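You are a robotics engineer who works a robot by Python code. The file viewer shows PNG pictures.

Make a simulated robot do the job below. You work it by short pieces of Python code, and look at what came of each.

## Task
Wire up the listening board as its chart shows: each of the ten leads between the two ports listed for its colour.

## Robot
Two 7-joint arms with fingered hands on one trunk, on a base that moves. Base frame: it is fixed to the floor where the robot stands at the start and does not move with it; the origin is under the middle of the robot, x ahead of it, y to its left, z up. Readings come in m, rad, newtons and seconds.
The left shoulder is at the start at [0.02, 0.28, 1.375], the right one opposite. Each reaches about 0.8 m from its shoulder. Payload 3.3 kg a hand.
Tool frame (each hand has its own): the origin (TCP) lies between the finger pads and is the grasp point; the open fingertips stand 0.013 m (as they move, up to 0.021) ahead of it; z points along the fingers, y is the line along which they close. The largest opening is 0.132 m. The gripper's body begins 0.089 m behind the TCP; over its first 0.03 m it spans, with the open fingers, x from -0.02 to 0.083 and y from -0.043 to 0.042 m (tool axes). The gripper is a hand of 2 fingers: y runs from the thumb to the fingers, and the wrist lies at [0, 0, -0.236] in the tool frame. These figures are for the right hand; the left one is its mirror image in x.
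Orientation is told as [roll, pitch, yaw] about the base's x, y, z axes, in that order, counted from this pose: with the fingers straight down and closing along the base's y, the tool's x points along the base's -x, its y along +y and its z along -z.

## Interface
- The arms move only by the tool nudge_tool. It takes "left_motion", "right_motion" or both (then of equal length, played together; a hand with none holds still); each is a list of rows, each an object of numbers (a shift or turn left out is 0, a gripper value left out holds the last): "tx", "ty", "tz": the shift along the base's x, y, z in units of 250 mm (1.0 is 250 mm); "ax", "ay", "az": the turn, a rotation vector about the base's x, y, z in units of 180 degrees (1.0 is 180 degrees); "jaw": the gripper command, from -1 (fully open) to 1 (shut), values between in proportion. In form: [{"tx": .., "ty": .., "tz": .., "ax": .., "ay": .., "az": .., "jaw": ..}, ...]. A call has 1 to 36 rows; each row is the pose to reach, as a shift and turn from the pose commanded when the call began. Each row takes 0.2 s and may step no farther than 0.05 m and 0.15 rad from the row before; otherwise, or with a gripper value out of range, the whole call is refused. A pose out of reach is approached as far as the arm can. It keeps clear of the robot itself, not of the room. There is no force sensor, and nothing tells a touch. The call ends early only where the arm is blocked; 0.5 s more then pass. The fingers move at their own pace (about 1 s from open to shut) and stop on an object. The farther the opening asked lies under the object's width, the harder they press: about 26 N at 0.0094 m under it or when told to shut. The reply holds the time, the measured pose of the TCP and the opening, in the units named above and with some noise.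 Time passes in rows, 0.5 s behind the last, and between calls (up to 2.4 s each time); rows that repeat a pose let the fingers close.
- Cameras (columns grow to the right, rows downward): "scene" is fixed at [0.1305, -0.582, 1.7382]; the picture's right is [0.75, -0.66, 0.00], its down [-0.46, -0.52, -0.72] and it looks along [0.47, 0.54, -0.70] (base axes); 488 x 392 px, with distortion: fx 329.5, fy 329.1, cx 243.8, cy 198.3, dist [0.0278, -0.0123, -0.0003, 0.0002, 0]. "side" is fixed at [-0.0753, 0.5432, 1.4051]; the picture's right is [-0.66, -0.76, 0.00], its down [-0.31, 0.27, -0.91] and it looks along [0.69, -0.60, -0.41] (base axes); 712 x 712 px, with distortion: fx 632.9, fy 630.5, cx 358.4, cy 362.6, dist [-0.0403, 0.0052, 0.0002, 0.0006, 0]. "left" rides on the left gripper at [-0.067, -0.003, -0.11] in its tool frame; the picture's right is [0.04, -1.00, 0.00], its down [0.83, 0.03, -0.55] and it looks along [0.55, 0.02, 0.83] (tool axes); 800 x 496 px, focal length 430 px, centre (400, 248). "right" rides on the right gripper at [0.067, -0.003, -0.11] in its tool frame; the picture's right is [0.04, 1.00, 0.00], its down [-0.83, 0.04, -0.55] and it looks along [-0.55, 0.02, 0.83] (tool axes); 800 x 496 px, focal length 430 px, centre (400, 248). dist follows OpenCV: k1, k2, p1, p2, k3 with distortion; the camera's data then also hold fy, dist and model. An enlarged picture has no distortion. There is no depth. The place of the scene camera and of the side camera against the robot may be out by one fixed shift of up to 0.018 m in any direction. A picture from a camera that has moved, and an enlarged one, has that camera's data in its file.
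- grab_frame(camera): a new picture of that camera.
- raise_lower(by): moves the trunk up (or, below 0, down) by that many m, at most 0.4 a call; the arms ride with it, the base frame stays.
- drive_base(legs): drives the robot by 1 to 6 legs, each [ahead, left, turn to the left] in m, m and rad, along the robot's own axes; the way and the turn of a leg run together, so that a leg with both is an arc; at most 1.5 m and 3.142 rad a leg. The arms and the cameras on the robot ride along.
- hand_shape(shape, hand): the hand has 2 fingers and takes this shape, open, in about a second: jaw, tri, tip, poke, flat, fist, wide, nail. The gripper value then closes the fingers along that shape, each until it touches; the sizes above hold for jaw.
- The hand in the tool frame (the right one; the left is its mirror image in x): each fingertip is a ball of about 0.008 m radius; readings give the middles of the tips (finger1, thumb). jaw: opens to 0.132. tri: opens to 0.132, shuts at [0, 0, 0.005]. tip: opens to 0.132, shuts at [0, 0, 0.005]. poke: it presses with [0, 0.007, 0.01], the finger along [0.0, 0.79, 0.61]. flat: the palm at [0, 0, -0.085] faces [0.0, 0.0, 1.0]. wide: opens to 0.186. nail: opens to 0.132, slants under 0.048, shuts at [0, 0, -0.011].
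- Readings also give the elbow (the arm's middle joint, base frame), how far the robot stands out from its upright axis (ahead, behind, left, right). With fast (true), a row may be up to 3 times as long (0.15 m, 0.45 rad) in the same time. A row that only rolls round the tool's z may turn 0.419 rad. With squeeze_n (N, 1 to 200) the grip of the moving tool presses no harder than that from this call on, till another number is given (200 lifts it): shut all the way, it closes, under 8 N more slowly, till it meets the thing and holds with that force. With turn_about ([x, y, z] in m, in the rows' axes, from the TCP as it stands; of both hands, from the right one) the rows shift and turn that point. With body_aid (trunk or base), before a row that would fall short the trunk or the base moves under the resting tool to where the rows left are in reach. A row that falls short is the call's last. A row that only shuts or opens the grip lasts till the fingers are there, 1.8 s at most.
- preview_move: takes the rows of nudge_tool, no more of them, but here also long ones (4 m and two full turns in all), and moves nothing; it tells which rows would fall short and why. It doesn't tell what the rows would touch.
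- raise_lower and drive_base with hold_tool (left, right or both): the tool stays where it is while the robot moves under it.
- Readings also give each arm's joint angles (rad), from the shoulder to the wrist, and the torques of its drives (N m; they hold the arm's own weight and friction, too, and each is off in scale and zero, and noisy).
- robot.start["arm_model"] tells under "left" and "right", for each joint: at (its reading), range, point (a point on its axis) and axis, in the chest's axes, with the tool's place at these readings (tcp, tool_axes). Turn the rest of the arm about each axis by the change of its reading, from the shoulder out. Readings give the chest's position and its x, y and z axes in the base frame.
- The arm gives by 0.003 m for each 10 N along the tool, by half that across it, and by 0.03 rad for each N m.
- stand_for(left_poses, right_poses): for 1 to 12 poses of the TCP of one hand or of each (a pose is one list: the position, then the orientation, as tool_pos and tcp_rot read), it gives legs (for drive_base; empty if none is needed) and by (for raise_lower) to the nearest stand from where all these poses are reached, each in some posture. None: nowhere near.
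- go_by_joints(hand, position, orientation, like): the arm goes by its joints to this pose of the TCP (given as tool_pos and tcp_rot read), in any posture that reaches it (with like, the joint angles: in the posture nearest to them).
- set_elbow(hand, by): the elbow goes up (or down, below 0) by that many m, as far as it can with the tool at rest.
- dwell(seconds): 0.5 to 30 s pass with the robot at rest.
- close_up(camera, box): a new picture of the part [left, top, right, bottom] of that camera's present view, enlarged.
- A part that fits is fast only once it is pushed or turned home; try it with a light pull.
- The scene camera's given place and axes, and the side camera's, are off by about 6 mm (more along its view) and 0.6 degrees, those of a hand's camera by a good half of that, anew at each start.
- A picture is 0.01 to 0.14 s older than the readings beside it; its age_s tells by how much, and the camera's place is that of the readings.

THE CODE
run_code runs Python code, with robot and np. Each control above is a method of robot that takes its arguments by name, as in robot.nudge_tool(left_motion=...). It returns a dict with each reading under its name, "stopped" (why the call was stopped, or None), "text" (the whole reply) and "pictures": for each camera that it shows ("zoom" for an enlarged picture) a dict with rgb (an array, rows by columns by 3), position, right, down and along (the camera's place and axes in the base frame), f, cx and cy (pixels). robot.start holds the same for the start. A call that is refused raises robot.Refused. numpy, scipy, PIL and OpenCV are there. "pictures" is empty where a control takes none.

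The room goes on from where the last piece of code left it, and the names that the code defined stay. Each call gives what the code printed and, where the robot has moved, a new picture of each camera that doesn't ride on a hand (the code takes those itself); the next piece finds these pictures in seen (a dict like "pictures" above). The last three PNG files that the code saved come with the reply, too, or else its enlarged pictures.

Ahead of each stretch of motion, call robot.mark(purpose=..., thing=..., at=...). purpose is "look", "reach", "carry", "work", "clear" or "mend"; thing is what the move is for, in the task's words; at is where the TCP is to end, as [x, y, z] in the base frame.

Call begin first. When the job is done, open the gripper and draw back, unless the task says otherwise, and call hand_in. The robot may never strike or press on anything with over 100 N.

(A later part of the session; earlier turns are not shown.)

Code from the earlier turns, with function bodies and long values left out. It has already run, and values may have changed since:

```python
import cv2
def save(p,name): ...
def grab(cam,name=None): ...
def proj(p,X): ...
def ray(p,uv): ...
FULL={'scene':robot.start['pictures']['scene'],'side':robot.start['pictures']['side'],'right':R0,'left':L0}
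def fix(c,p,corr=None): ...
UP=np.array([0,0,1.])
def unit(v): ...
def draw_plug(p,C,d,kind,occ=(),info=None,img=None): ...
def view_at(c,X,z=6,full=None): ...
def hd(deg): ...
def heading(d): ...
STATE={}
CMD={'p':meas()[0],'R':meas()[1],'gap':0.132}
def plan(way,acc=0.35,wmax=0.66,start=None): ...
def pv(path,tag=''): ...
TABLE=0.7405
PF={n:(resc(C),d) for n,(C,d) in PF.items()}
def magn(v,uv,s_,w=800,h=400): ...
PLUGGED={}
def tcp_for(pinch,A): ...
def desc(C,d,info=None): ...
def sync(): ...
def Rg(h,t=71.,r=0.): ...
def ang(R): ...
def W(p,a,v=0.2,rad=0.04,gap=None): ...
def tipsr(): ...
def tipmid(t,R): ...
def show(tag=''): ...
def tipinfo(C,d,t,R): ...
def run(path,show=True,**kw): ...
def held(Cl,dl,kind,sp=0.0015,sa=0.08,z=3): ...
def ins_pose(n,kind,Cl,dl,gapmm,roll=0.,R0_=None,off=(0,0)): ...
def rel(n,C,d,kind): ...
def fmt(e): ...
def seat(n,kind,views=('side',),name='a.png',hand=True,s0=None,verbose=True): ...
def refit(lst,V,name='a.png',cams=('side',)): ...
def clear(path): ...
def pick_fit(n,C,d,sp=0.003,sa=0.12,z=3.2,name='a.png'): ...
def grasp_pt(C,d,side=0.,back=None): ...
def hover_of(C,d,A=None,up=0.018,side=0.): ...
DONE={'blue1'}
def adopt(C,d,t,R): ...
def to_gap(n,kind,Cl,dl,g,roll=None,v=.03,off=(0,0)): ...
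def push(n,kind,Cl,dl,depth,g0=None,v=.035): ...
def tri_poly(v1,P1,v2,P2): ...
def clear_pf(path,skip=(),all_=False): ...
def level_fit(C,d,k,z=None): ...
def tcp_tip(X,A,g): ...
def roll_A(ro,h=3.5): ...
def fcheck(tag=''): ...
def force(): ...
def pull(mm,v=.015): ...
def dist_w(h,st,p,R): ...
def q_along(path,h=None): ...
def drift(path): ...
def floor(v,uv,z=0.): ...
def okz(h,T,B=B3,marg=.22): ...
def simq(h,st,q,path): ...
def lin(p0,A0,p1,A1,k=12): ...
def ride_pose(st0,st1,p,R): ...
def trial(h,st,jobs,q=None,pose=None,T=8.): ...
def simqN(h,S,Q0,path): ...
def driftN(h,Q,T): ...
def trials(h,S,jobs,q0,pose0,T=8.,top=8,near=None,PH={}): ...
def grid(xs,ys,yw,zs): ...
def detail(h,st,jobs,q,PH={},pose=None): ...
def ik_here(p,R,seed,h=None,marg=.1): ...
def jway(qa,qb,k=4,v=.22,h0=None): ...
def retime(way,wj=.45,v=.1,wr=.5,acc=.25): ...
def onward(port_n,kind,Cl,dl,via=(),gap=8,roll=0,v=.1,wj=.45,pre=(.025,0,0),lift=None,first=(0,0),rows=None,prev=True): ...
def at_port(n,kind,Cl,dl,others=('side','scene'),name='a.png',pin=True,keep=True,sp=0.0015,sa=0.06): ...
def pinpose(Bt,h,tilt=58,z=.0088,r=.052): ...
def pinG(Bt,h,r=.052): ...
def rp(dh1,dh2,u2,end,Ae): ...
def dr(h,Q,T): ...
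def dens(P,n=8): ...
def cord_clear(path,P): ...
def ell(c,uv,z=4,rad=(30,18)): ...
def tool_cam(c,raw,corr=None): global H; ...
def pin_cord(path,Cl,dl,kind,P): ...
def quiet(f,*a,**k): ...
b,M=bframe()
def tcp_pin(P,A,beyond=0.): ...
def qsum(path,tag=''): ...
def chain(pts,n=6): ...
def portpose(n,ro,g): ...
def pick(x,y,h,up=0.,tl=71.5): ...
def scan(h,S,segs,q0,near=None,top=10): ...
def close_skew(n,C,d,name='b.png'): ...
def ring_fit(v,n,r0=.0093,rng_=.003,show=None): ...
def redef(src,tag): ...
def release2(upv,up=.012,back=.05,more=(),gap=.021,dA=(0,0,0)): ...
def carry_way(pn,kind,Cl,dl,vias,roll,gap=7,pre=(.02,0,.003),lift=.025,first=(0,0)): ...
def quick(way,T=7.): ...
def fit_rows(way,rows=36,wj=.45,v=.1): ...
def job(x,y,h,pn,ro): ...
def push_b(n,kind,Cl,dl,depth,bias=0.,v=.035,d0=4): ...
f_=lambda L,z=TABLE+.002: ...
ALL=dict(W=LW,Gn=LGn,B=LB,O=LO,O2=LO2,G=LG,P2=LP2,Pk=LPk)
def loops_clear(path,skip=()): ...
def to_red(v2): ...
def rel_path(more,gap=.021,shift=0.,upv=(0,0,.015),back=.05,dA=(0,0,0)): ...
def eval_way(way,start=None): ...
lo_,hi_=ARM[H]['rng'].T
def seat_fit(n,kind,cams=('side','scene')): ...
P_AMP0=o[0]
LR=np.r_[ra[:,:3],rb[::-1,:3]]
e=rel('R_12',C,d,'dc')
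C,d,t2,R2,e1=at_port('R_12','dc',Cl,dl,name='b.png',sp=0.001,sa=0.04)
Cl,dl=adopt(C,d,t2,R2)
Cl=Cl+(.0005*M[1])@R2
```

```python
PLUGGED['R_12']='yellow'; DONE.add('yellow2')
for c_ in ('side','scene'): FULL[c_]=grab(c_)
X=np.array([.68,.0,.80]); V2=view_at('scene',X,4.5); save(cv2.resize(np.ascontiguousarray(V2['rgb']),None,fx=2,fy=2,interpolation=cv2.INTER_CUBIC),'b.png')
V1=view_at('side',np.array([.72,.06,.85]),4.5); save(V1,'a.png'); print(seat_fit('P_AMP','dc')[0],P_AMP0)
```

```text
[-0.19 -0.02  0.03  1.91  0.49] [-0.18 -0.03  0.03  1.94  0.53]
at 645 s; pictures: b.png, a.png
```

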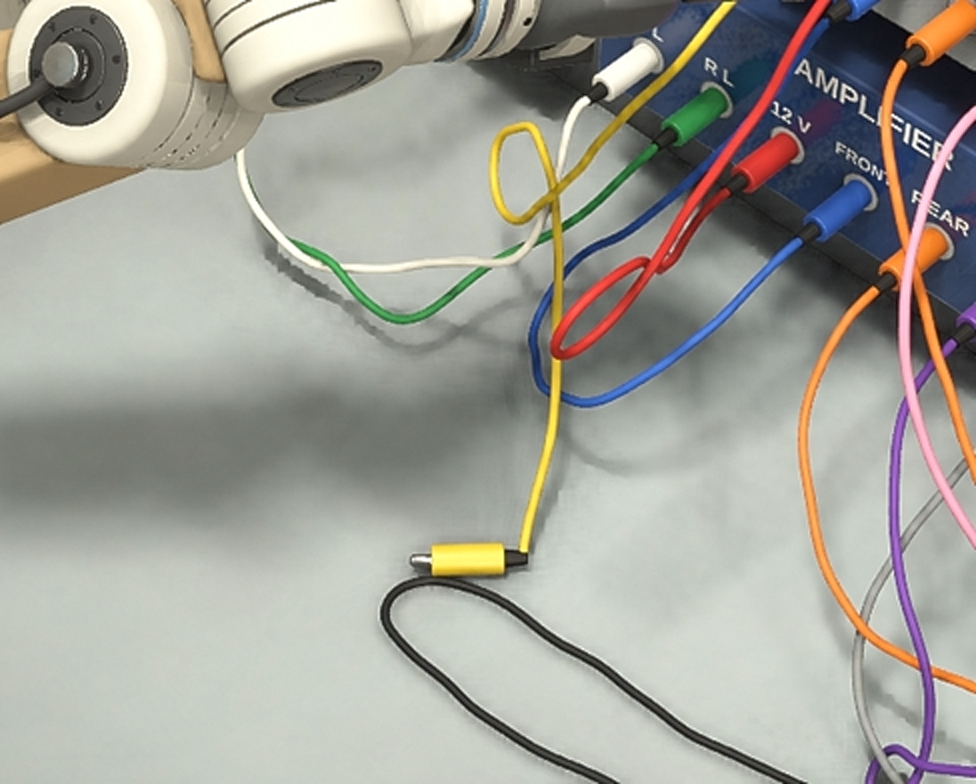

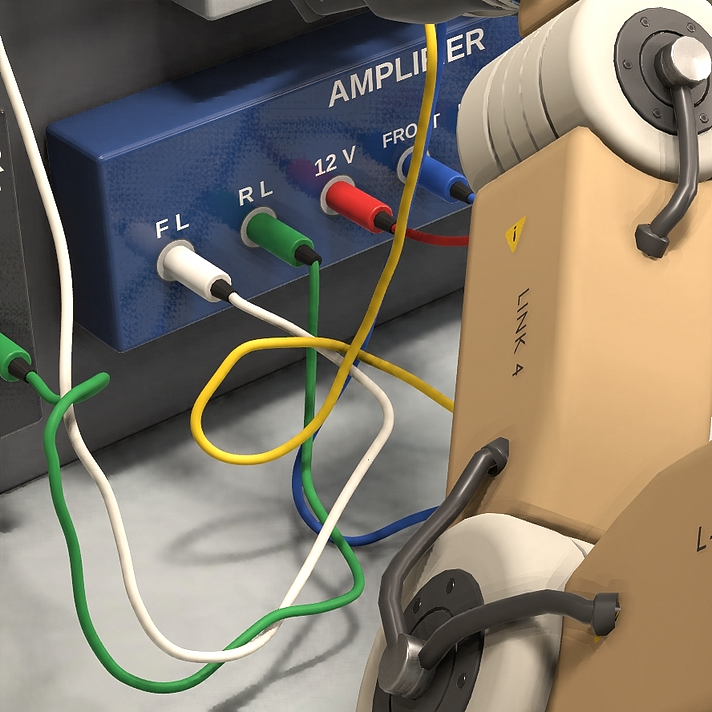

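```python
w_=magn(V2,(244,196),2,976,784)
refit([('yellow1',(468,560),(411,561))],w_,cams=('scene',),name='c.png')
ya=tri_poly(V1,[(430,30),(425,110),(405,220),(375,310),(345,375),(315,425),(280,452),(240,460)],w_,[(728,5),(690,55),(640,100),(600,145),(565,185),(530,215),(510,218)])
yb=tri_poly(V1,[(200,440),(197,410),(225,365),(255,346),(310,342),(370,358),(420,385),(452,408)],w_,[(495,190),(495,155),(510,131),(535,135),(550,180),(556,240),(557,290)])
print(ya.round(3)); print(yb.round(3))
C,d=PF['yellow1']; J=C-.021*d; print('joint',J)
for q in [(528,530),(535,500),(543,470),(552,420),(556,370)]:
    o_,dv=ray(w_,q); print(q,[ (o_+dv*(z-o_[2])/dv[2]).round(3).tolist() for z in (.75,.765,.78,.80)])
```

```text
yellow1 C [ 0.643 -0.029  0.746] head 140.5 pitch -0.0 inl [68]/[78] med [0.049] off face 0.202
[[ 0.793 -0.012  0.955  0.021]
 [ 0.772 -0.013  0.942  0.   ]
 [ 0.759 -0.001  0.916  0.   ]
 [ 0.752  0.013  0.885  0.   ]
 [ 0.75   0.03   0.851  0.   ]
 [ 0.772  0.073  0.785  0.   ]
 [ 0.751  0.064  0.804  0.   ]]
[[0.732 0.054 0.842 0.   ]
 [0.743 0.066 0.847 0.   ]
 [0.778 0.094 0.818 0.   ]
 [0.787 0.086 0.815 0.   ]
 [0.761 0.05  0.831 0.   ]
 [0.747 0.03  0.82  0.   ]
 [0.735 0.017 0.807 0.   ]]
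joint [ 0.659 -0.043  0.746]
(528, 530) [[0.67, -0.037, 0.75], [0.662, -0.045, 0.765], [0.653, -0.054, 0.78], [0.642, -0.065, 0.8]]
(535, 500) [[0.683, -0.027, 0.75], [0.674, -0.036, 0.765], [0.666, -0.044, 0.78], [0.655, -0.056, 0.8]]
(543, 470) [[0.697, -0.018, 0.75], [0.688, -0.026, 0.765], [0.679, -0.035, 0.78], [0.668, -0.046, 0.8]]
(552, 420) [[0.719, -0.0, 0.75], [0.709, -0.009, 0.765], [0.7, -0.018, 0.78], [0.688, -0.03, 0.8]]
(556, 370) [[0.739, 0.02, 0.75], [0.73, 0.01, 0.765], [0.721, 0.001, 0.78], [0.708, -0.011, 0.8]]
at 645 s; pictures: c.png
```

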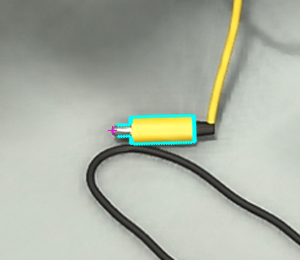

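```python
LY=np.array([(0.805,-0.016,0.967),(0.772,-0.013,0.942),(0.759,-0.001,0.916),(0.752,0.013,0.885),(0.75,0.03,0.851),(0.742,0.055,0.825),(0.735,0.08,0.83),(0.75,0.09,0.845),(0.761,0.05,0.831),(0.747,0.03,0.82),(0.735,0.017,0.807),(0.708,-0.008,0.783),(0.686,-0.024,0.765),(0.659,-0.043,0.746)]); ALL['Y']=LY
Ay=[8,70,0]; ph=tcp_pin((.658,-.029,.778),Ay); A0=ang(CMD['R']); out=[]
for P1 in [(.70,-.005,.965),(.69,.0,.95)]:
  for A1 in ([0,72,-18],[0,80,-15],[-8,76,-15],[5,66,-15],[-8,82,-25]):
    for A2 in ([3,74,-8],[-4,78,-8],[4,66,-8]):
        way=[W(CMD['p']-.053*M[0]+[0,0,.01],A0,rad=.02),W(P1,A1),W((.645,-.012,.85),A2,rad=.04),W(ph,Ay)]
        mg,trav,e,q,path=eval_way(way); out.append((round(mg,2),round(trav,1),round(e*1000,1),P1,A1,A2,q.round(2),cord_clear(path[3::2],LR)[0],cord_clear(path[6::2],LY)[0]))
out.sort(key=lambda o:o[1]-12*min(o[0],.25))
for o in out[:6]: print(o)
for o in out[:2]:
    more=[W(o[3],o[4],v=.16,rad=.04),W((.645,-.012,.85),o[5],v=.16,rad=.04,gap=.018),W(ph,Ay,v=.12)]
    path=rel_path(more,upv=(0,0,.01),back=.05); qsum(path); print(loops_clear(path[6:]),clear_pf(path,[])); pv(path)
```

```text
(np.float64(0.03), np.float64(7.3), np.float64(0.2), (0.7, -0.005, 0.965), [-8, 82, -25], [-4, 78, -8], array([ 0.27,  0.11, -0.89,  1.67,  1.43, -0.61,  1.44]), 25.1, 34.0)
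(np.float64(0.03), np.float64(7.3), np.float64(0.2), (0.69, 0.0, 0.95), [-8, 82, -25], [-4, 78, -8], array([ 0.27,  0.11, -0.89,  1.67,  1.44, -0.61,  1.45]), 29.3, 33.8)
(np.float64(0.03), np.float64(7.5), np.float64(0.4), (0.7, -0.005, 0.965), [-8, 82, -25], [3, 74, -8], array([ 0.26,  0.1 , -0.88,  1.67,  1.42, -0.6 ,  1.44]), 22.9, 36.2)
(np.float64(0.03), np.float64(7.5), np.float64(0.4), (0.69, 0.0, 0.95), [-8, 82, -25], [3, 74, -8], array([ 0.26,  0.1 , -0.87,  1.68,  1.42, -0.6 ,  1.44]), 27.7, 36.1)
(np.float64(0.03), np.float64(8.0), np.float64(0.3), (0.69, 0.0, 0.95), [-8, 76, -15], [-4, 78, -8], array([ 0.27,  0.11, -0.89,  1.67,  1.44, -0.61,  1.45]), 28.0, 33.8)
(np.float64(0.03), np.float64(8.1), np.float64(36.2), (0.7, -0.005, 0.965), [0, 80, -15], [3, 74, -8], array([ 1.34,  0.26, -2.54,  1.64,  1.28, -1.83,  2.97]), 17.4, 36.2)
lag 3.7 {'board': (7.2, 'F0', 0), 'table': (30.2, 'T0', 16), 'plugs': (3.4, 'F0', 'R_12', 2)}
 18 err 0.2 min [ 0.26  0.11 -1.29  1.67  0.04 -1.27  1.44] max [ 0.77  0.79 -0.35  2.18  1.44 -0.61  2.59] end [ 0.27  0.11 -0.89  1.67  1.44 -0.61  1.44]
{'B': (29.2, 'T0', 0), 'R': (24.2, 'T1', 0), 'Y': (13.5, 'F0', 0)} [(18.8, 'T0', 'yellow1', 17), (113.8, 'T1', 'black2', 17)]
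 18 every row is in reach
lag 3.7 {'board': (7.2, 'F0', 0), 'table': (30.2, 'T0', 16), 'plugs': (3.4, 'F0', 'R_12', 2)}
 18 err 0.2 min [ 0.26  0.11 -1.27  1.67  0.04 -1.27  1.44] max [ 0.75  0.8  -0.35  2.19  1.44 -0.61  2.6 ] end [ 0.27  0.11 -0.89  1.67  1.44 -0.61  1.44]
{'B': (28.8, 'T0', 0), 'R': (24.3, 'T1', 0), 'Y': (13.1, 'F0', 0)} [(18.8, 'T0', 'yellow1', 17), (113.8, 'T1', 'black2', 17)]
 18 every row is in reach
at 645 s; pictures: scene, side
```

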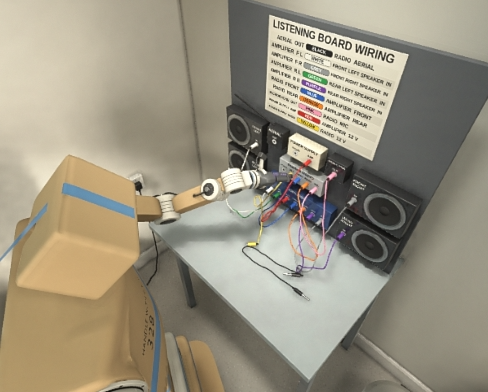

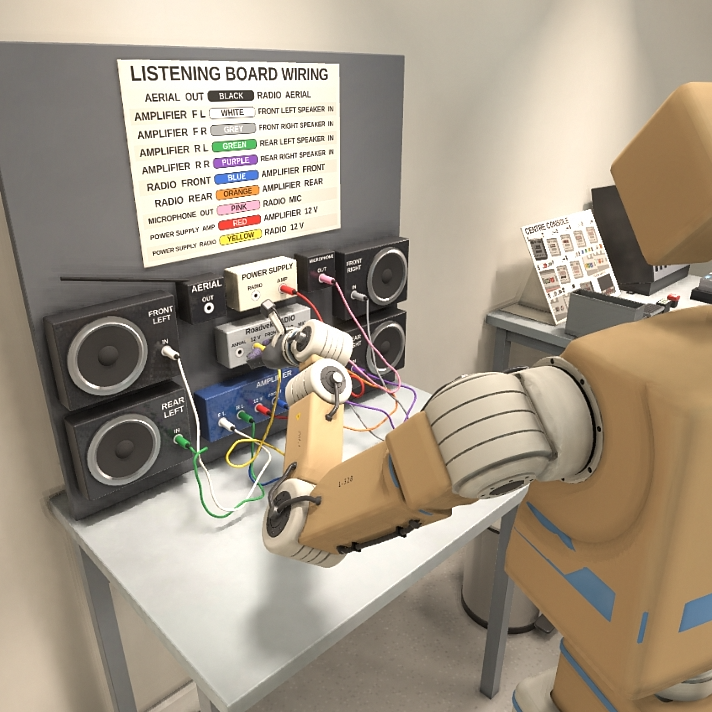

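```python
Ay=[-12,70,-22]; Gy=np.array([.691,-.02,.770]); ph=tcp_pin(Gy-.028*hd(Ay[0])+[0,0,.008],Ay); out=[]
for P1 in [(.69,.0,.955)]:
  for A1 in ([-4,72,-22],[-6,80,-22],[-12,76,-22],[-15,82,-25],[-12,68,-22]):
    for A2 in ([-12,74,-22],[-18,78,-22],[-15,66,-22]):
        way=[W(CMD['p']-.053*M[0]+[0,0,.01],A0,rad=.02),W(P1,A1),W((.645,-.005,.85),A2,rad=.04),W(ph,Ay),W(tcp_pin(Gy,Ay),Ay)]
        mg,trav,e,q,path=eval_way(way); out.append((round(mg,2),round(trav,1),round(e*1000,1),P1,A1,A2,q.round(2),cord_clear(path[3::2],LR)[0]))
out.sort(key=lambda o:o[1]-12*min(o[0],.25))
for o in out[:4]: print(o)
o=out[0]; more=[W(o[3],o[4],v=.16,rad=.04),W((.645,-.005,.85),o[5],v=.16,rad=.04,gap=.018),W(ph,Ay,v=.12)]
path=rel_path(more,upv=(0,0,.01),back=.05); Q=qsum(path); print(loops_clear(path[6:]),clear_pf(path+[(tcp_pin(Gy,Ay),Rg(*Ay),.018)],[]))
if pv(path) and np.minimum(Q-lo_,hi_-Q).min()>.1:
    robot.mark(purpose='reach',thing='yellow lead, cord by its second plug',at=[float(x) for x in tcp_pin(Gy,Ay)]); run(path)
    for c_ in ('side','scene'): FULL[c_]=grab(c_)
    print('R_12',seat_fit('R_12','dc')[:3]); t,R=show(); save(FULL['left'],'b.png'); w=view_at('scene',Gy,6); w_=magn(w,(244,196),2,976,784); save(w_,'c.png')
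```

```text
(np.float64(0.27), np.float64(4.6), np.float64(0.3), (0.69, 0.0, 0.955), [-15, 82, -25], [-18, 78, -22], array([ 0.19,  0.67, -0.8 ,  1.83,  0.56, -0.58,  2.56]), 40.2)
(np.float64(0.24), np.float64(4.5), np.float64(0.1), (0.69, 0.0, 0.955), [-12, 76, -22], [-18, 78, -22], array([ 0.14,  0.62, -0.7 ,  1.83,  0.51, -0.56,  2.51]), 39.3)
(np.float64(0.23), np.float64(4.5), np.float64(0.1), (0.69, 0.0, 0.955), [-12, 76, -22], [-15, 66, -22], array([ 0.13,  0.6 , -0.67,  1.83,  0.49, -0.56,  2.49]), 39.3)
(np.float64(0.26), np.float64(4.9), np.float64(0.3), (0.69, 0.0, 0.955), [-15, 82, -25], [-12, 74, -22], array([ 0.2 ,  0.67, -0.81,  1.83,  0.56, -0.58,  2.56]), 40.2)
lag 3.7 {'board': (7.2, 'F0', 0), 'table': (20.9, 'F0', 15), 'plugs': (3.4, 'F0', 'R_12', 2)}
 17 err 0.2 min [ 0.08  0.44 -0.81  1.73  0.04 -1.27  2.4 ] max [ 0.7   0.81 -0.35  2.24  0.72 -0.59  2.58] end [ 0.12  0.69 -0.81  1.94  0.65 -0.6   2.48]
{'B': (32.1, 'T0', 0), 'R': (25.2, 'T1', 0), 'Y': (15.1, 'F0', 0)} [(25.2, 'T0', 'yellow1', 16), (146.7, 'T1', 'black2', 17)]
 17 every row is in reach
t 649.5 rows 17 at [ 0.66  -0.012  0.779] [-12.   70.  -22.2] err [ 0.8  0.2 -0.8] gap 0.0183 q [ 0.05  0.65 -0.7   1.96  0.6  -0.59  2.43]
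R_12 (array([-0.14,  0.09,  0.13,  1.05,  0.3 ]), [101, 68], [125, 100])
 pic [ 0.66  -0.013  0.779] [-11.9  69.9 -22.1] err [ 0.7 -1.   0. ] tips [[16.8, 4.6], [-17.9, 5.2]]
at 649 s; pictures: scene, side, b.png, c.png
```

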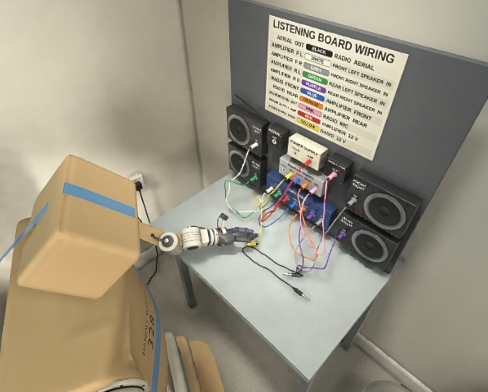

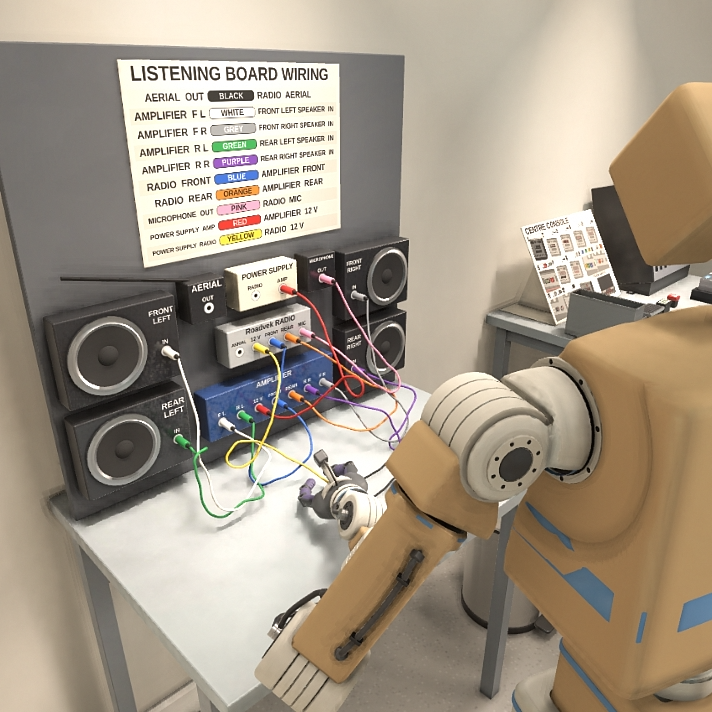

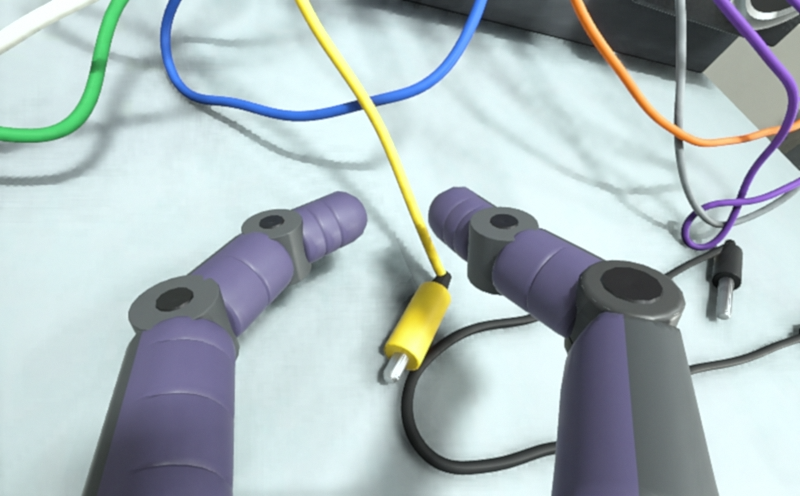

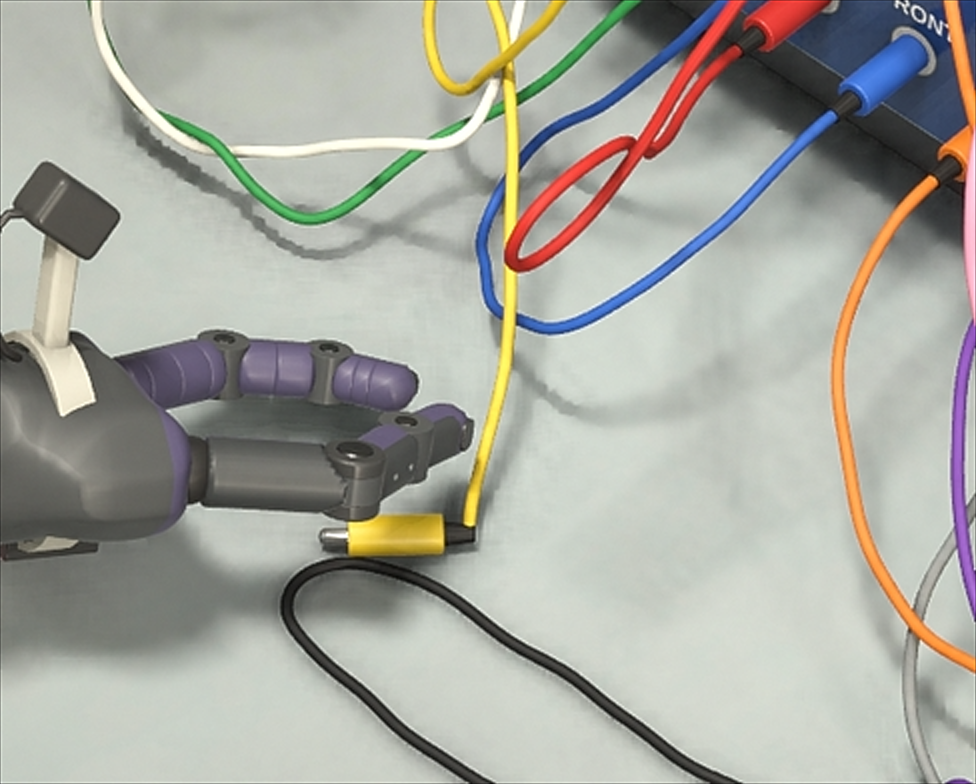

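```python
vf=fix('left',FULL['left'])
T_=tri_poly(vf,[(441,272),(425,238),(410,200),(390,150),(365,100),(335,55),(302,2)],w_,[(471,520),(477,480),(487,440),(498,400),(507,360),(510,320),(511,280),(512,200)]); print(T_.round(4))
print(tri_poly(vf,[(190,95),(240,104),(300,116),(350,108),(420,88),(455,55),(480,5)],w_,[(495,305),(520,321),(555,328),(600,311),(660,272),(740,208)]).round(3))
```

```text
[[ 0.663 -0.043  0.75   0.   ]
 [ 0.671 -0.036  0.756  0.   ]
 [ 0.681 -0.03   0.763  0.   ]
 [ 0.691 -0.025  0.77   0.   ]
 [ 0.7   -0.018  0.777  0.   ]
 [ 0.708 -0.011  0.784  0.   ]
 [ 0.716 -0.003  0.79   0.   ]
 [ 0.731  0.013  0.803  0.003]]
[[ 0.69  -0.022  0.814  0.   ]
 [ 0.708 -0.016  0.788  0.   ]
 [ 0.72  -0.02   0.779  0.   ]
 [ 0.718 -0.04   0.805  0.   ]
 [ 0.824  0.03   0.684  0.   ]
 [ 0.903  0.061  0.635  0.011]]
at 649 s; pictures: none, as the robot has not moved
```

```python
LY=np.r_[LY[:11],T_[::-1][2:,:3]]; ALL['Y']=LY
sync(); Gy=np.array([.686,-.0275,.7665]); Ay=[-8,70,-22]; p1=tcp_pin(Gy,Ay,beyond=.001)
path=plan([W(p1,Ay,v=.05)]); print(clear(path)['table'],cord_clear(path,LY),clear_pf(path,[])); run(path); t,R=show(); save(view_at('left',Gy,2.2),'a.png')
L_=(dens(T_[:,:3])-tipmid(t,R))@R; j=np.linalg.norm(L_,axis=1).argmin(); print((L_[j]*1000).round(1))
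if np.hypot(L_[j][0],L_[j][2])<.003: run([(CMD['p'],CMD['R'],0.0)]*2,squeeze_n=7); t,R=show(); save(view_at('left',Gy,2.2),'b.png')
```

```text
(9.0, 'F0', 3) (5.3, 'T0', 2, [0.682, -0.03, 0.764]) [(22.1, 'T0', 'yellow1', 3), (134.8, 'T1', 'black2', 3)]
t 650.7 rows 4 at [ 0.682 -0.024  0.769] [ -8.2  70.2 -22.2] err [-0.1  1.8  1.7] gap 0.0183 q [ 0.12  0.52 -0.71  1.84  0.64 -0.59  2.37]
 pic [ 0.681 -0.025  0.768] [ -8.1  70.3 -22.1] err [-1.4  0.8  0.9] tips [[16.8, 4.6], [-17.9, 5.2]]
[ 0.1 -0.5  0.5]
t 652.2 rows 2 at [ 0.682 -0.024  0.769] [ -8.   70.2 -22. ] err [-0.2  1.9  1.8] gap 0.0001 q [ 0.12  0.52 -0.71  1.84  0.64 -0.59  2.37]
 pic [ 0.681 -0.025  0.769] [ -8.1  70.3 -22.1] err [-1.5  0.9  1. ] tips [[9.4, 7.0], [-9.5, 6.8]]
at 652 s; pictures: scene, side, a.png, b.png
```

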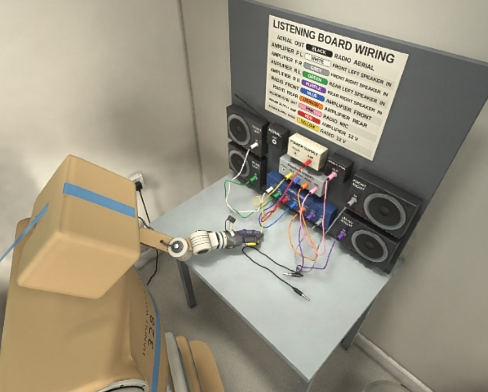

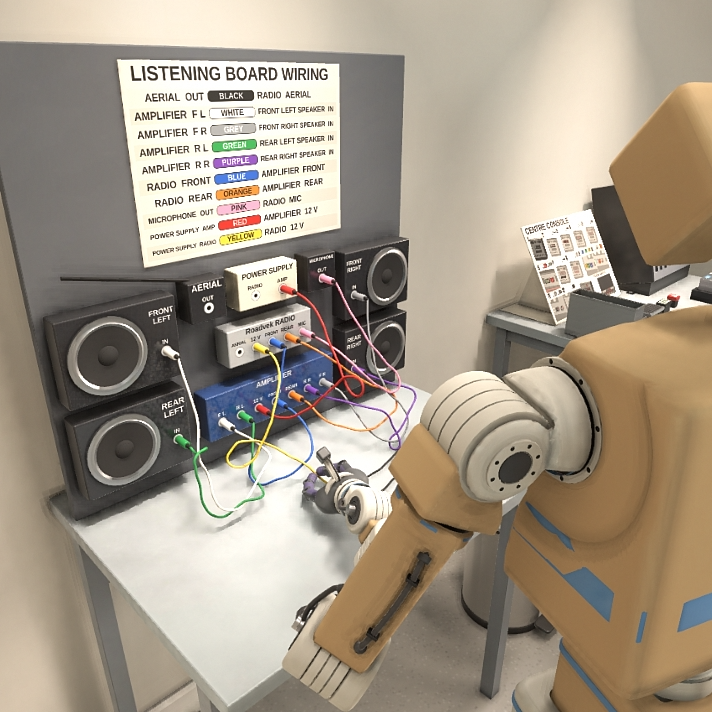

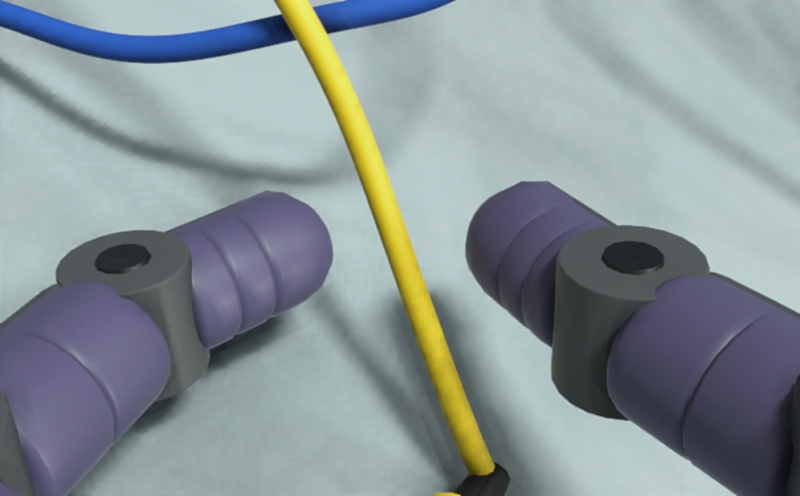

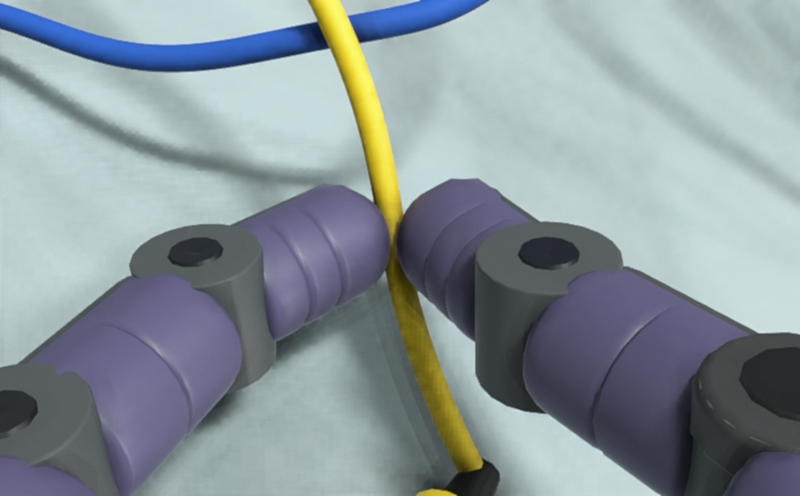

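```python
off=Gy-np.array([.659,-.043,.746]); A_=[-10,70,-22]
Js=[(.648,-.03,.778),(.637,-.005,.803),(.631,.014,.789),(.622,.033,.777),(.611,.054,.755),(.604,.067,.746)]
way=[W(tcp_pin(np.array(j)+off,A_,beyond=.001),A_,v=.055,rad=.012) for j in Js]; path=plan(way); qsum(path); print(clear(path)['table'],loops_clear(path,skip=('Y',)))
if pv(path):
    robot.mark(purpose='carry',thing='yellow lead, second plug turned for the grasp',at=[float(x) for x in path[-1][0]]); run(path); t,R=show(); save(FULL['left'],'b.png')
    FULL['scene']=grab('scene'); w=view_at('scene',np.array([.65,.04,.77]),5); w_=magn(w,(244,196),2,976,784); save(w_,'c.png')
```

```text
16 err 0.4 min [-0.23  0.52 -0.71  1.84  0.59 -0.72  2.37] max [ 0.13  0.9  -0.6   2.12  0.65 -0.44  2.61] end [-0.23  0.9  -0.6   2.04  0.65 -0.44  2.61]
(9.4, 'F0', 15) {'B': (22.9, 'F0', 0)}
 16 every row is in reach
t 656.0 rows 16 at [0.626 0.086 0.768] [-10.1  70.3 -22.3] err [-1.8  1.6  0.6] gap 0.0001 q [-0.23  0.92 -0.63  2.05  0.69 -0.43  2.62]
 pic [0.626 0.085 0.769] [-10.2  70.3 -22.2] err [-1.2  0.9  1.2] tips [[9.4, 7.0], [-9.5, 6.8]]
at 656 s; pictures: scene, side, b.png, c.png
```

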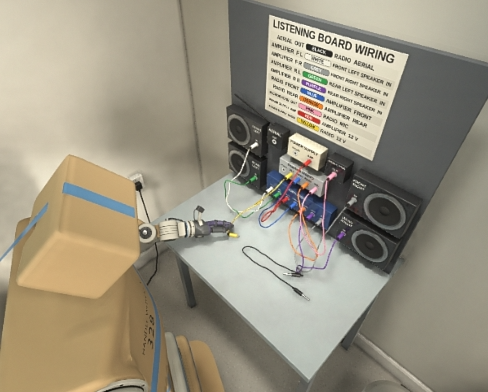

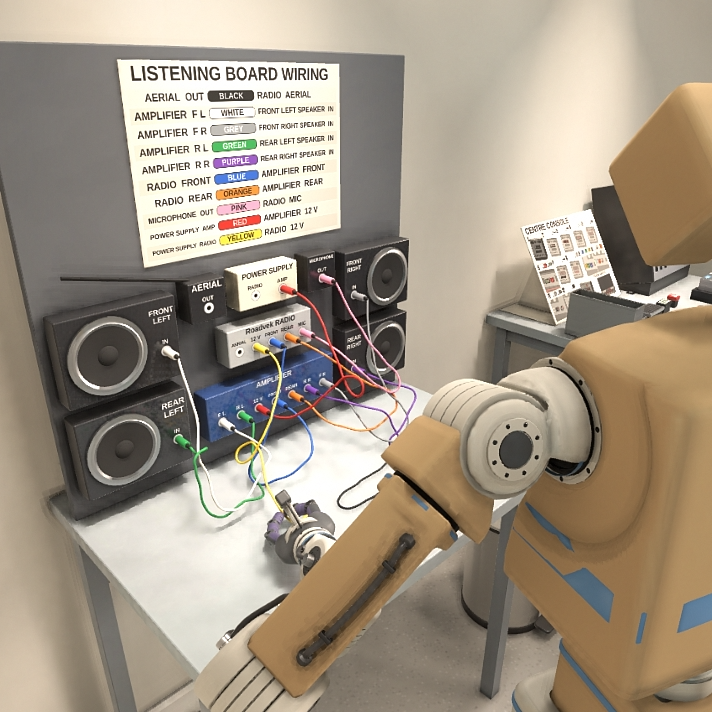

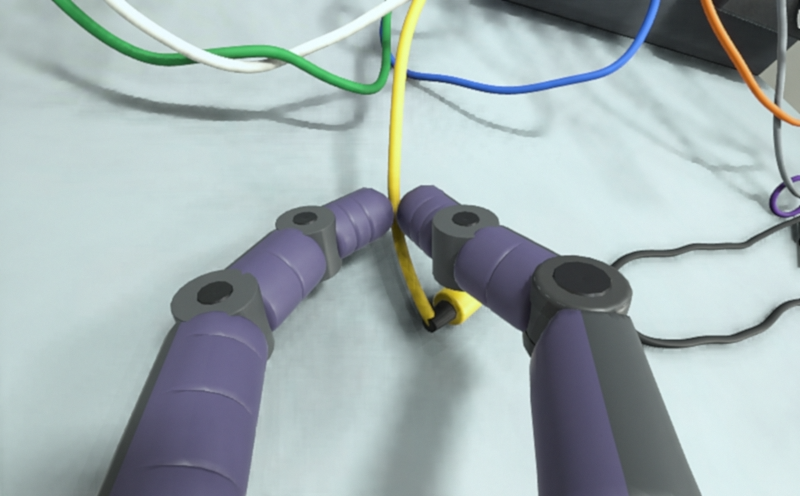

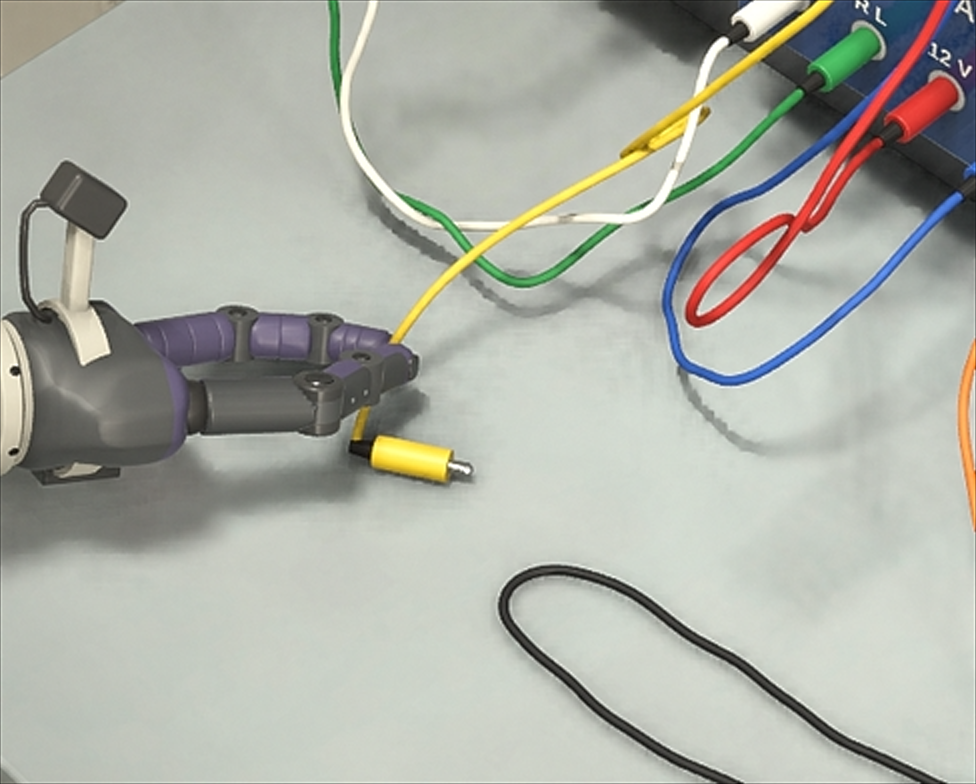

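```python
refit([('yellow1',(412,459),(472,470))],w_,cams=('scene',),name='c.png')
C,d=PF['yellow1']; Ar=[heading(d)+8,71.5,0]; ph,Ar=hover_of(C,d,Ar,up=.03); ph=ph-.035*hd(Ar[0]); p0=CMD['p'].copy(); A0=ang(CMD['R'])
way=[W(p0-.035*hd(0)+[0,0,.014],A0+[-4,0,6],v=.08,rad=.015),W(ph,Ar,v=.1)]
path=[(p0,CMD['R'],.022)]*2+plan(way,start=dict(p=p0,R=CMD['R'],gap=.022)); qsum(path); print(ph,clear(path)['table'],clear_pf(path,[]))
if pv(path):
    robot.mark(purpose='reach',thing='yellow lead, second plug',at=[float(x) for x in tcp_for(grasp_pt(C,d),Ar)]); run(path,squeeze_n=26); t,R=show(); save(FULL['left'],'b.png')
    FULL['scene']=grab('scene'); w=view_at('scene',np.array([.63,.04,.77]),5); w_=magn(w,(244,196),2,976,784); save(w_,'c.png')
```

```text
yellow1 C [0.618 0.049 0.746] head -55.5 pitch 0.0 inl [44]/[64] med [0.097] off face 0.221
 16 err 0.2 min [-0.34  0.91 -0.66  1.94  0.49 -0.44  2.46] max [-0.21  1.35 -0.63  2.16  0.74  0.12  2.62] end [-0.3   1.35 -0.66  1.94  0.49  0.12  2.54]
[0.585 0.087 0.78 ] (8.8, 'F0', 0) [(17.1, 'T0', 'yellow1', 2), (248.4, 'T1', 'black2', 1)]
 16 every row is in reach
t 660.3 rows 16 at [0.585 0.089 0.781] [-47.8  71.6  -0.2] err [0.1 1.9 1.3] gap 0.024 q [-0.34  1.36 -0.63  1.94  0.5   0.14  2.54]
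 pic [0.585 0.088 0.781] [-47.9  71.5  -0.1] err [-0.1  0.4  0.9] tips [[18.9, 4.5], [-19.9, 4.1]]
at 660 s; pictures: scene, side, b.png, c.png
```

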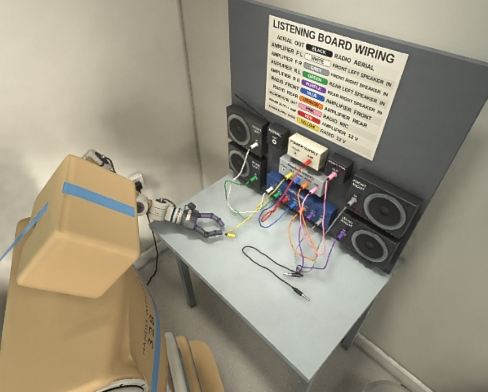

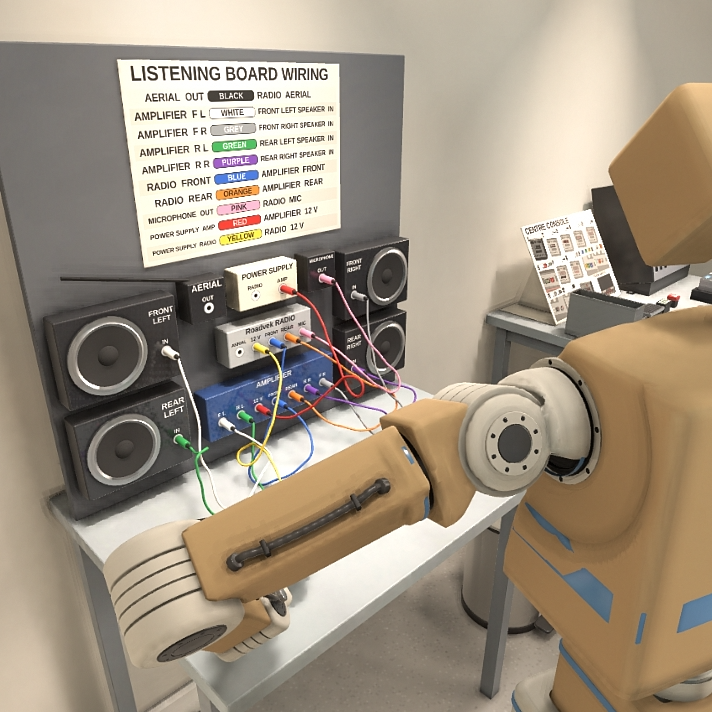

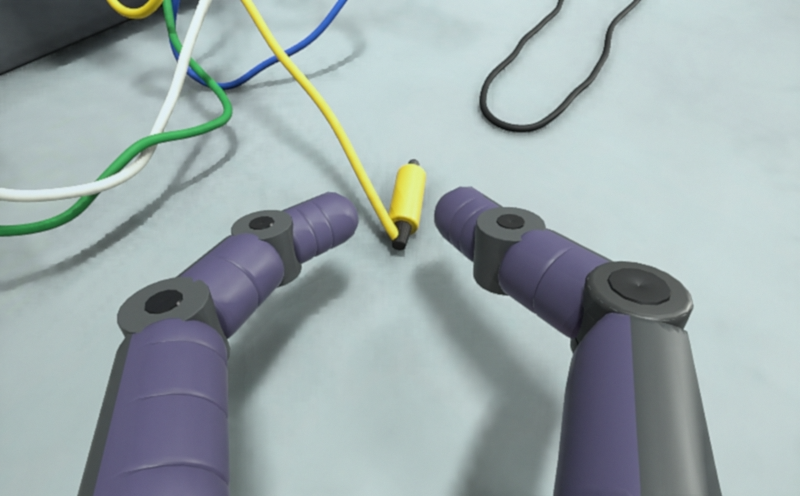

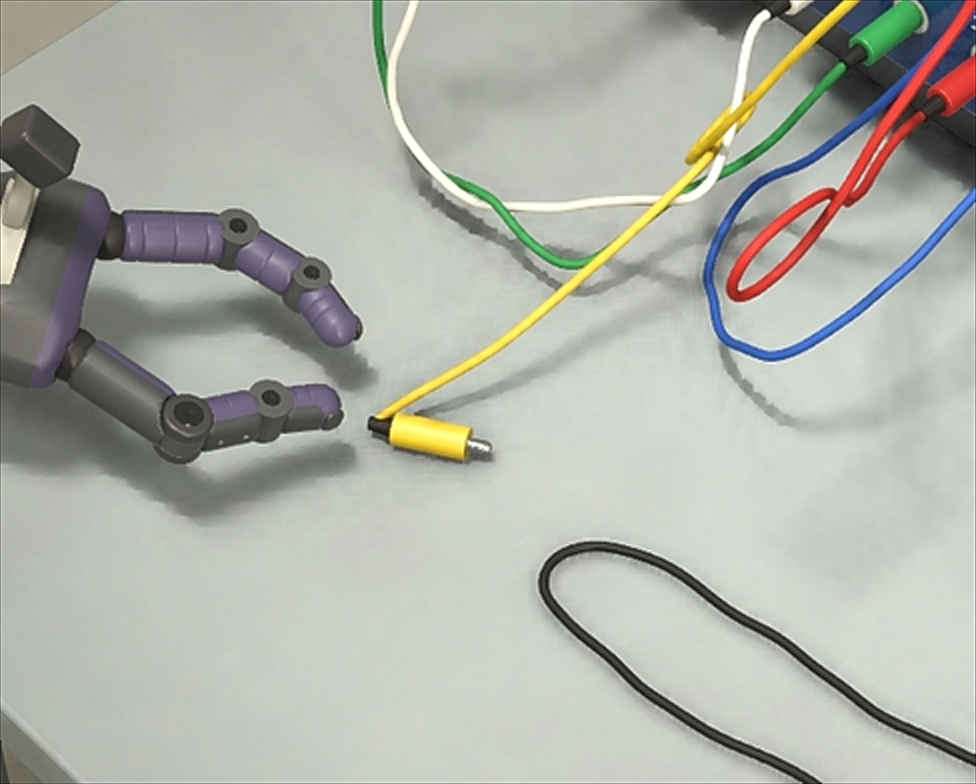

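```python
C,d,info=pick_fit('yellow1',C,d,sp=.003,sa=.1,z=3.0); vf=fix('left',FULL['left'])
T_=tri_poly(vf,[(396,237),(375,200),(350,152),(325,108),(290,65),(247,2)],w_,[(385,414),(410,398),(440,381),(480,358),(520,330),(580,278),(650,213)]); print(T_.round(4))
lat=np.cross(UP,d); print((np.c_[(T_[:,:3]-C)@d,(T_[:,:3]-C)@lat,T_[:,2]-TABLE]*1000).round(1))
LY=np.r_[LY[:9],T_[::-1,:3]]; ALL['Y']=LY
for dh in (0,-10,-18,10):
  for g in (.028,.036):
    A_=[heading(d)+dh,72,0]; G_=grasp_pt(C,d,back=.007); p1=tcp_for(G_,A_)
    path=[(p1+s*(np.array([0,0,.012])-.014*hd(A_[0])),Rg(*A_),g) for s in (1,.7,.4,.2,0)]; print(dh,g,cord_clear(path,T_[:,:3])[:3],cord_clear([(p1,Rg(*A_),.013)],T_[:,:3])[:2])
```

```text
yellow1 C [0.612 0.052 0.746] head -56.6 pitch 0.1 inl [79]/[81] med [0.012]
[[0.604 0.071 0.75  0.   ]
 [0.614 0.068 0.754 0.   ]
 [0.625 0.064 0.759 0.   ]
 [0.641 0.058 0.766 0.   ]
 [0.657 0.053 0.773 0.   ]
 [0.685 0.05  0.786 0.   ]
 [0.718 0.046 0.802 0.009]]
[[-20.2   3.4  10.1]
 [-12.   10.   14.6]
 [ -2.   17.3  19.4]
 [ 11.3  27.3  25.9]
 [ 24.3  38.5  33.8]
 [ 42.7  59.4  46.7]
 [ 63.7  85.6  62.3]]
0 0.028 (0.6, 'F0', 2) (-1.8, 'F0')
0 0.036 (3.8, 'F0', 3) (-1.8, 'F0')
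-10 0.028 (-0.5, 'F0', 2) (-1.1, 'F0')
-10 0.036 (2.4, 'F0', 2) (-1.1, 'F0')
-18 0.028 (-1.4, 'F0', 2) (-0.9, 'F0')
-18 0.036 (1.2, 'F0', 2) (-0.9, 'F0')
10 0.028 (1.2, 'F0', 3) (-2.4, 'F0')
10 0.036 (4.7, 'F0', 3) (-2.4, 'F0')
at 660 s; pictures: a.png
```

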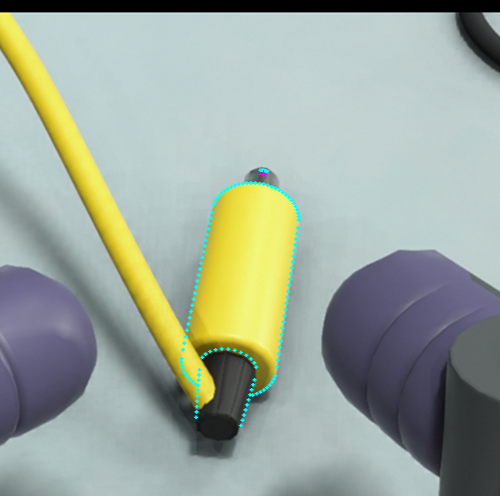

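```python
sync(); A_=[heading(d)+3,72,0]; G_=grasp_pt(C,d,back=.0065)-[0,0,.0033]; p1=tcp_for(G_,A_)
path=plan([W(p1+[0,0,.014]-.018*hd(A_[0]),A_,v=.07,rad=.006,gap=.034),W(p1+[0,0,.005]-.002*hd(A_[0]),A_,v=.04,rad=.002),W(p1,A_,v=.025)]); print(cord_clear(path,T_[:,:3]),clear_pf(path,[])); run(path)
C1,d1,info,t,R,v,occ=level_fit(C,d,'dc'); print('down',desc(C1,d1,info)); tipinfo(C1,d1,t,R); up=(tipmid(t,R)-C1)[2]*1000; print('pad above axis',round(up,1)); save(draw_plug(magn(v,proj(v,C1+.005*d),1,600,496),C1,d1,'dc',occ),'b.png')
if up<2.3: Cl,dl=close_skew('yellow1',C1,d1,name='a.png'); print(Cl*1000,dl,STATE['left_finger_gap'])
```

```text
(3.7, 'F0', 4, [0.621, 0.065, 0.757]) [(10.3, 'F0', 'yellow1', 5), (233.5, 'T0', 'black2', 5)]
t 661.8 rows 6 at [0.607 0.063 0.749] [-53.4  72.4  -0.1] err [0.8 0.4 2.6] gap 0.035 q [-0.12  1.18 -0.66  1.73  0.24  0.28  2.48]
down C [0.611 0.052 0.746] head -56.8 pitch 0.9 inl [81]/[85] med [0.033]
tip along -7.8 radial 25.2 up 1.3; tip along -6.3 radial 25.2 up 1.5; 
pad above axis 1.3
t 662.7 rows 2 at [0.606 0.062 0.75 ] [-53.5  72.5  -0.3] err [ 0.1 -0.6  3.3] gap 0.0163 q [-0.12  1.18 -0.66  1.74  0.24  0.28  2.48]
held C [0.61  0.052 0.746] head -56.7 pitch 0.8 inl [73]/[76] med [0.037]
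tip along -6.4 radial 19.5 up 1.7; tip along -4.1 radial 16.9 up 1.7; 
[-0.089 -2.692 10.782] [-0.315 -0.055  0.948] 0.0163
at 663 s; pictures: scene, side, b.png, a.png
```

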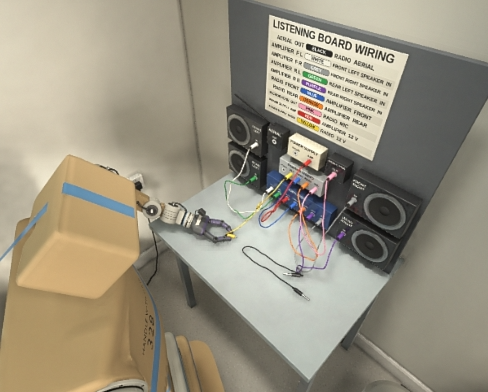

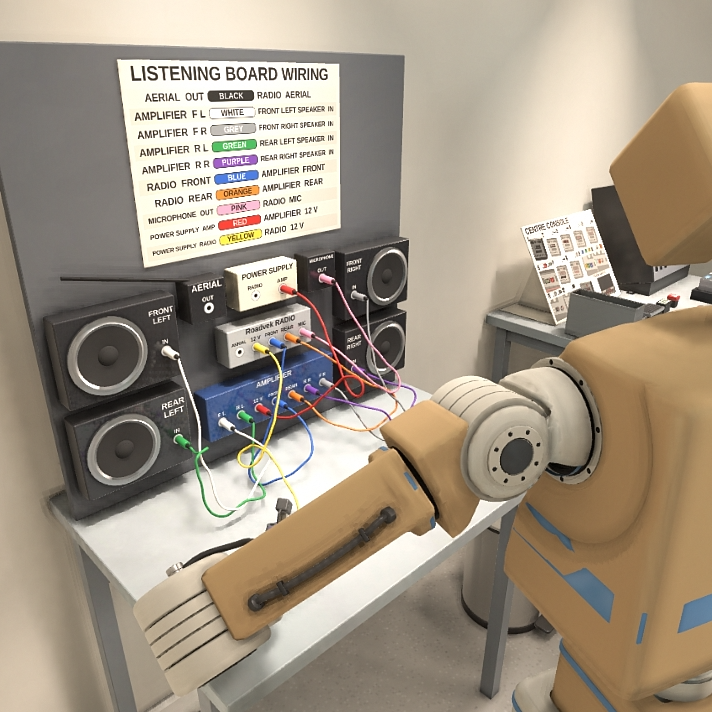

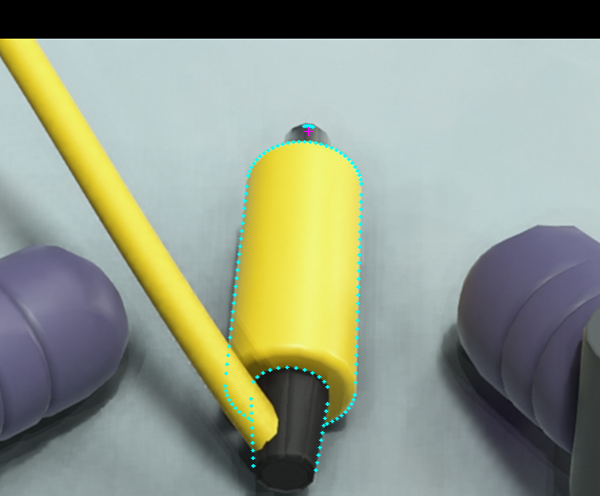

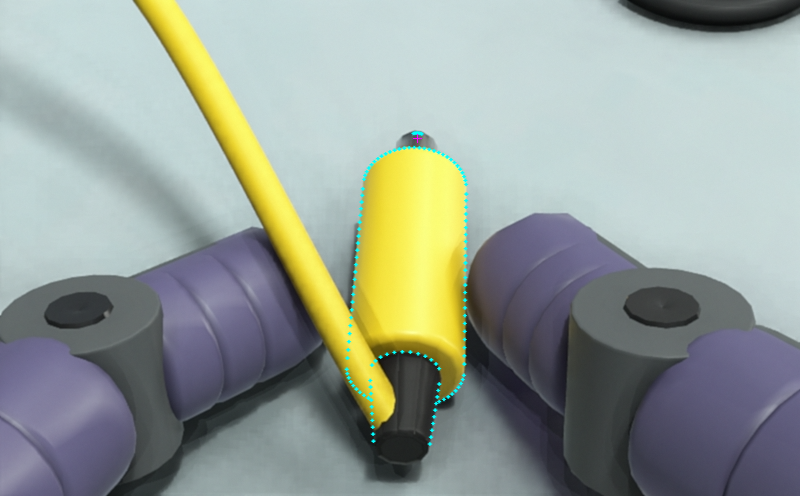

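```python
Cl,dl,t,R,im=held(Cl+[0,.002,0],unit(np.array([-.32,0,.945])),'dc'); save(im,'a.png'); print(Cl*1000,dl)
```

```text
C [0.611 0.052 0.745] head -55.4 pitch 1.4 inl [73]/[81] med [0.029] {0: 0.0, 1: -0.02, 2: -0.01, 4: 0.05, 5: 0.16, 6: -0.01}
tip along -6.3 radial 18.3 up 2.4; tip along -4.8 radial 18.3 up 2.4; 
[ 0.344 -1.305 11.382] [-0.323 -0.032  0.946]
at 663 s; pictures: a.png
```

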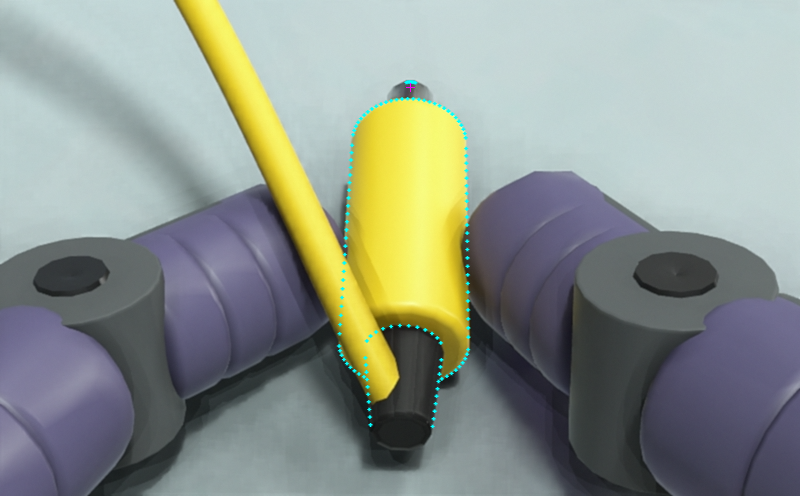

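```python
run([(CMD['p']+[0,0,.0005],CMD['R'],0.0),(CMD['p']+[0,0,.0015],CMD['R'],0.0),(CMD['p']+[0,0,.002],CMD['R'],0.0)])
Cl,dl,t,R,im=held(Cl,dl,'dc'); save(im,'a.png'); print(Cl*1000,dl,np.array(tipsr())*1000)
```

```text
t 663.7 rows 3 at [0.606 0.062 0.749] [-53.4  72.5  -0.2] err [0.  0.  0.4] gap 0.005 q [-0.12  1.18 -0.66  1.73  0.24  0.28  2.48]
C [0.612 0.053 0.745] head -54.6 pitch 2.3 inl [63]/[67] med [0.025] {0: 0.01, 1: -0.03, 2: 0.0, 4: 0.07, 5: 0.02, 6: 0.1}
tip along -5.3 radial 11.1 up 2.9; tip along -5.6 radial 11.5 up 3.3; 
[ 0.792 -1.106 11.047] [-0.339 -0.019  0.941] [[ -0.2   9.7   5.3]
 [ -0.3 -12.    4.5]]
at 664 s; pictures: scene, side, a.png
```

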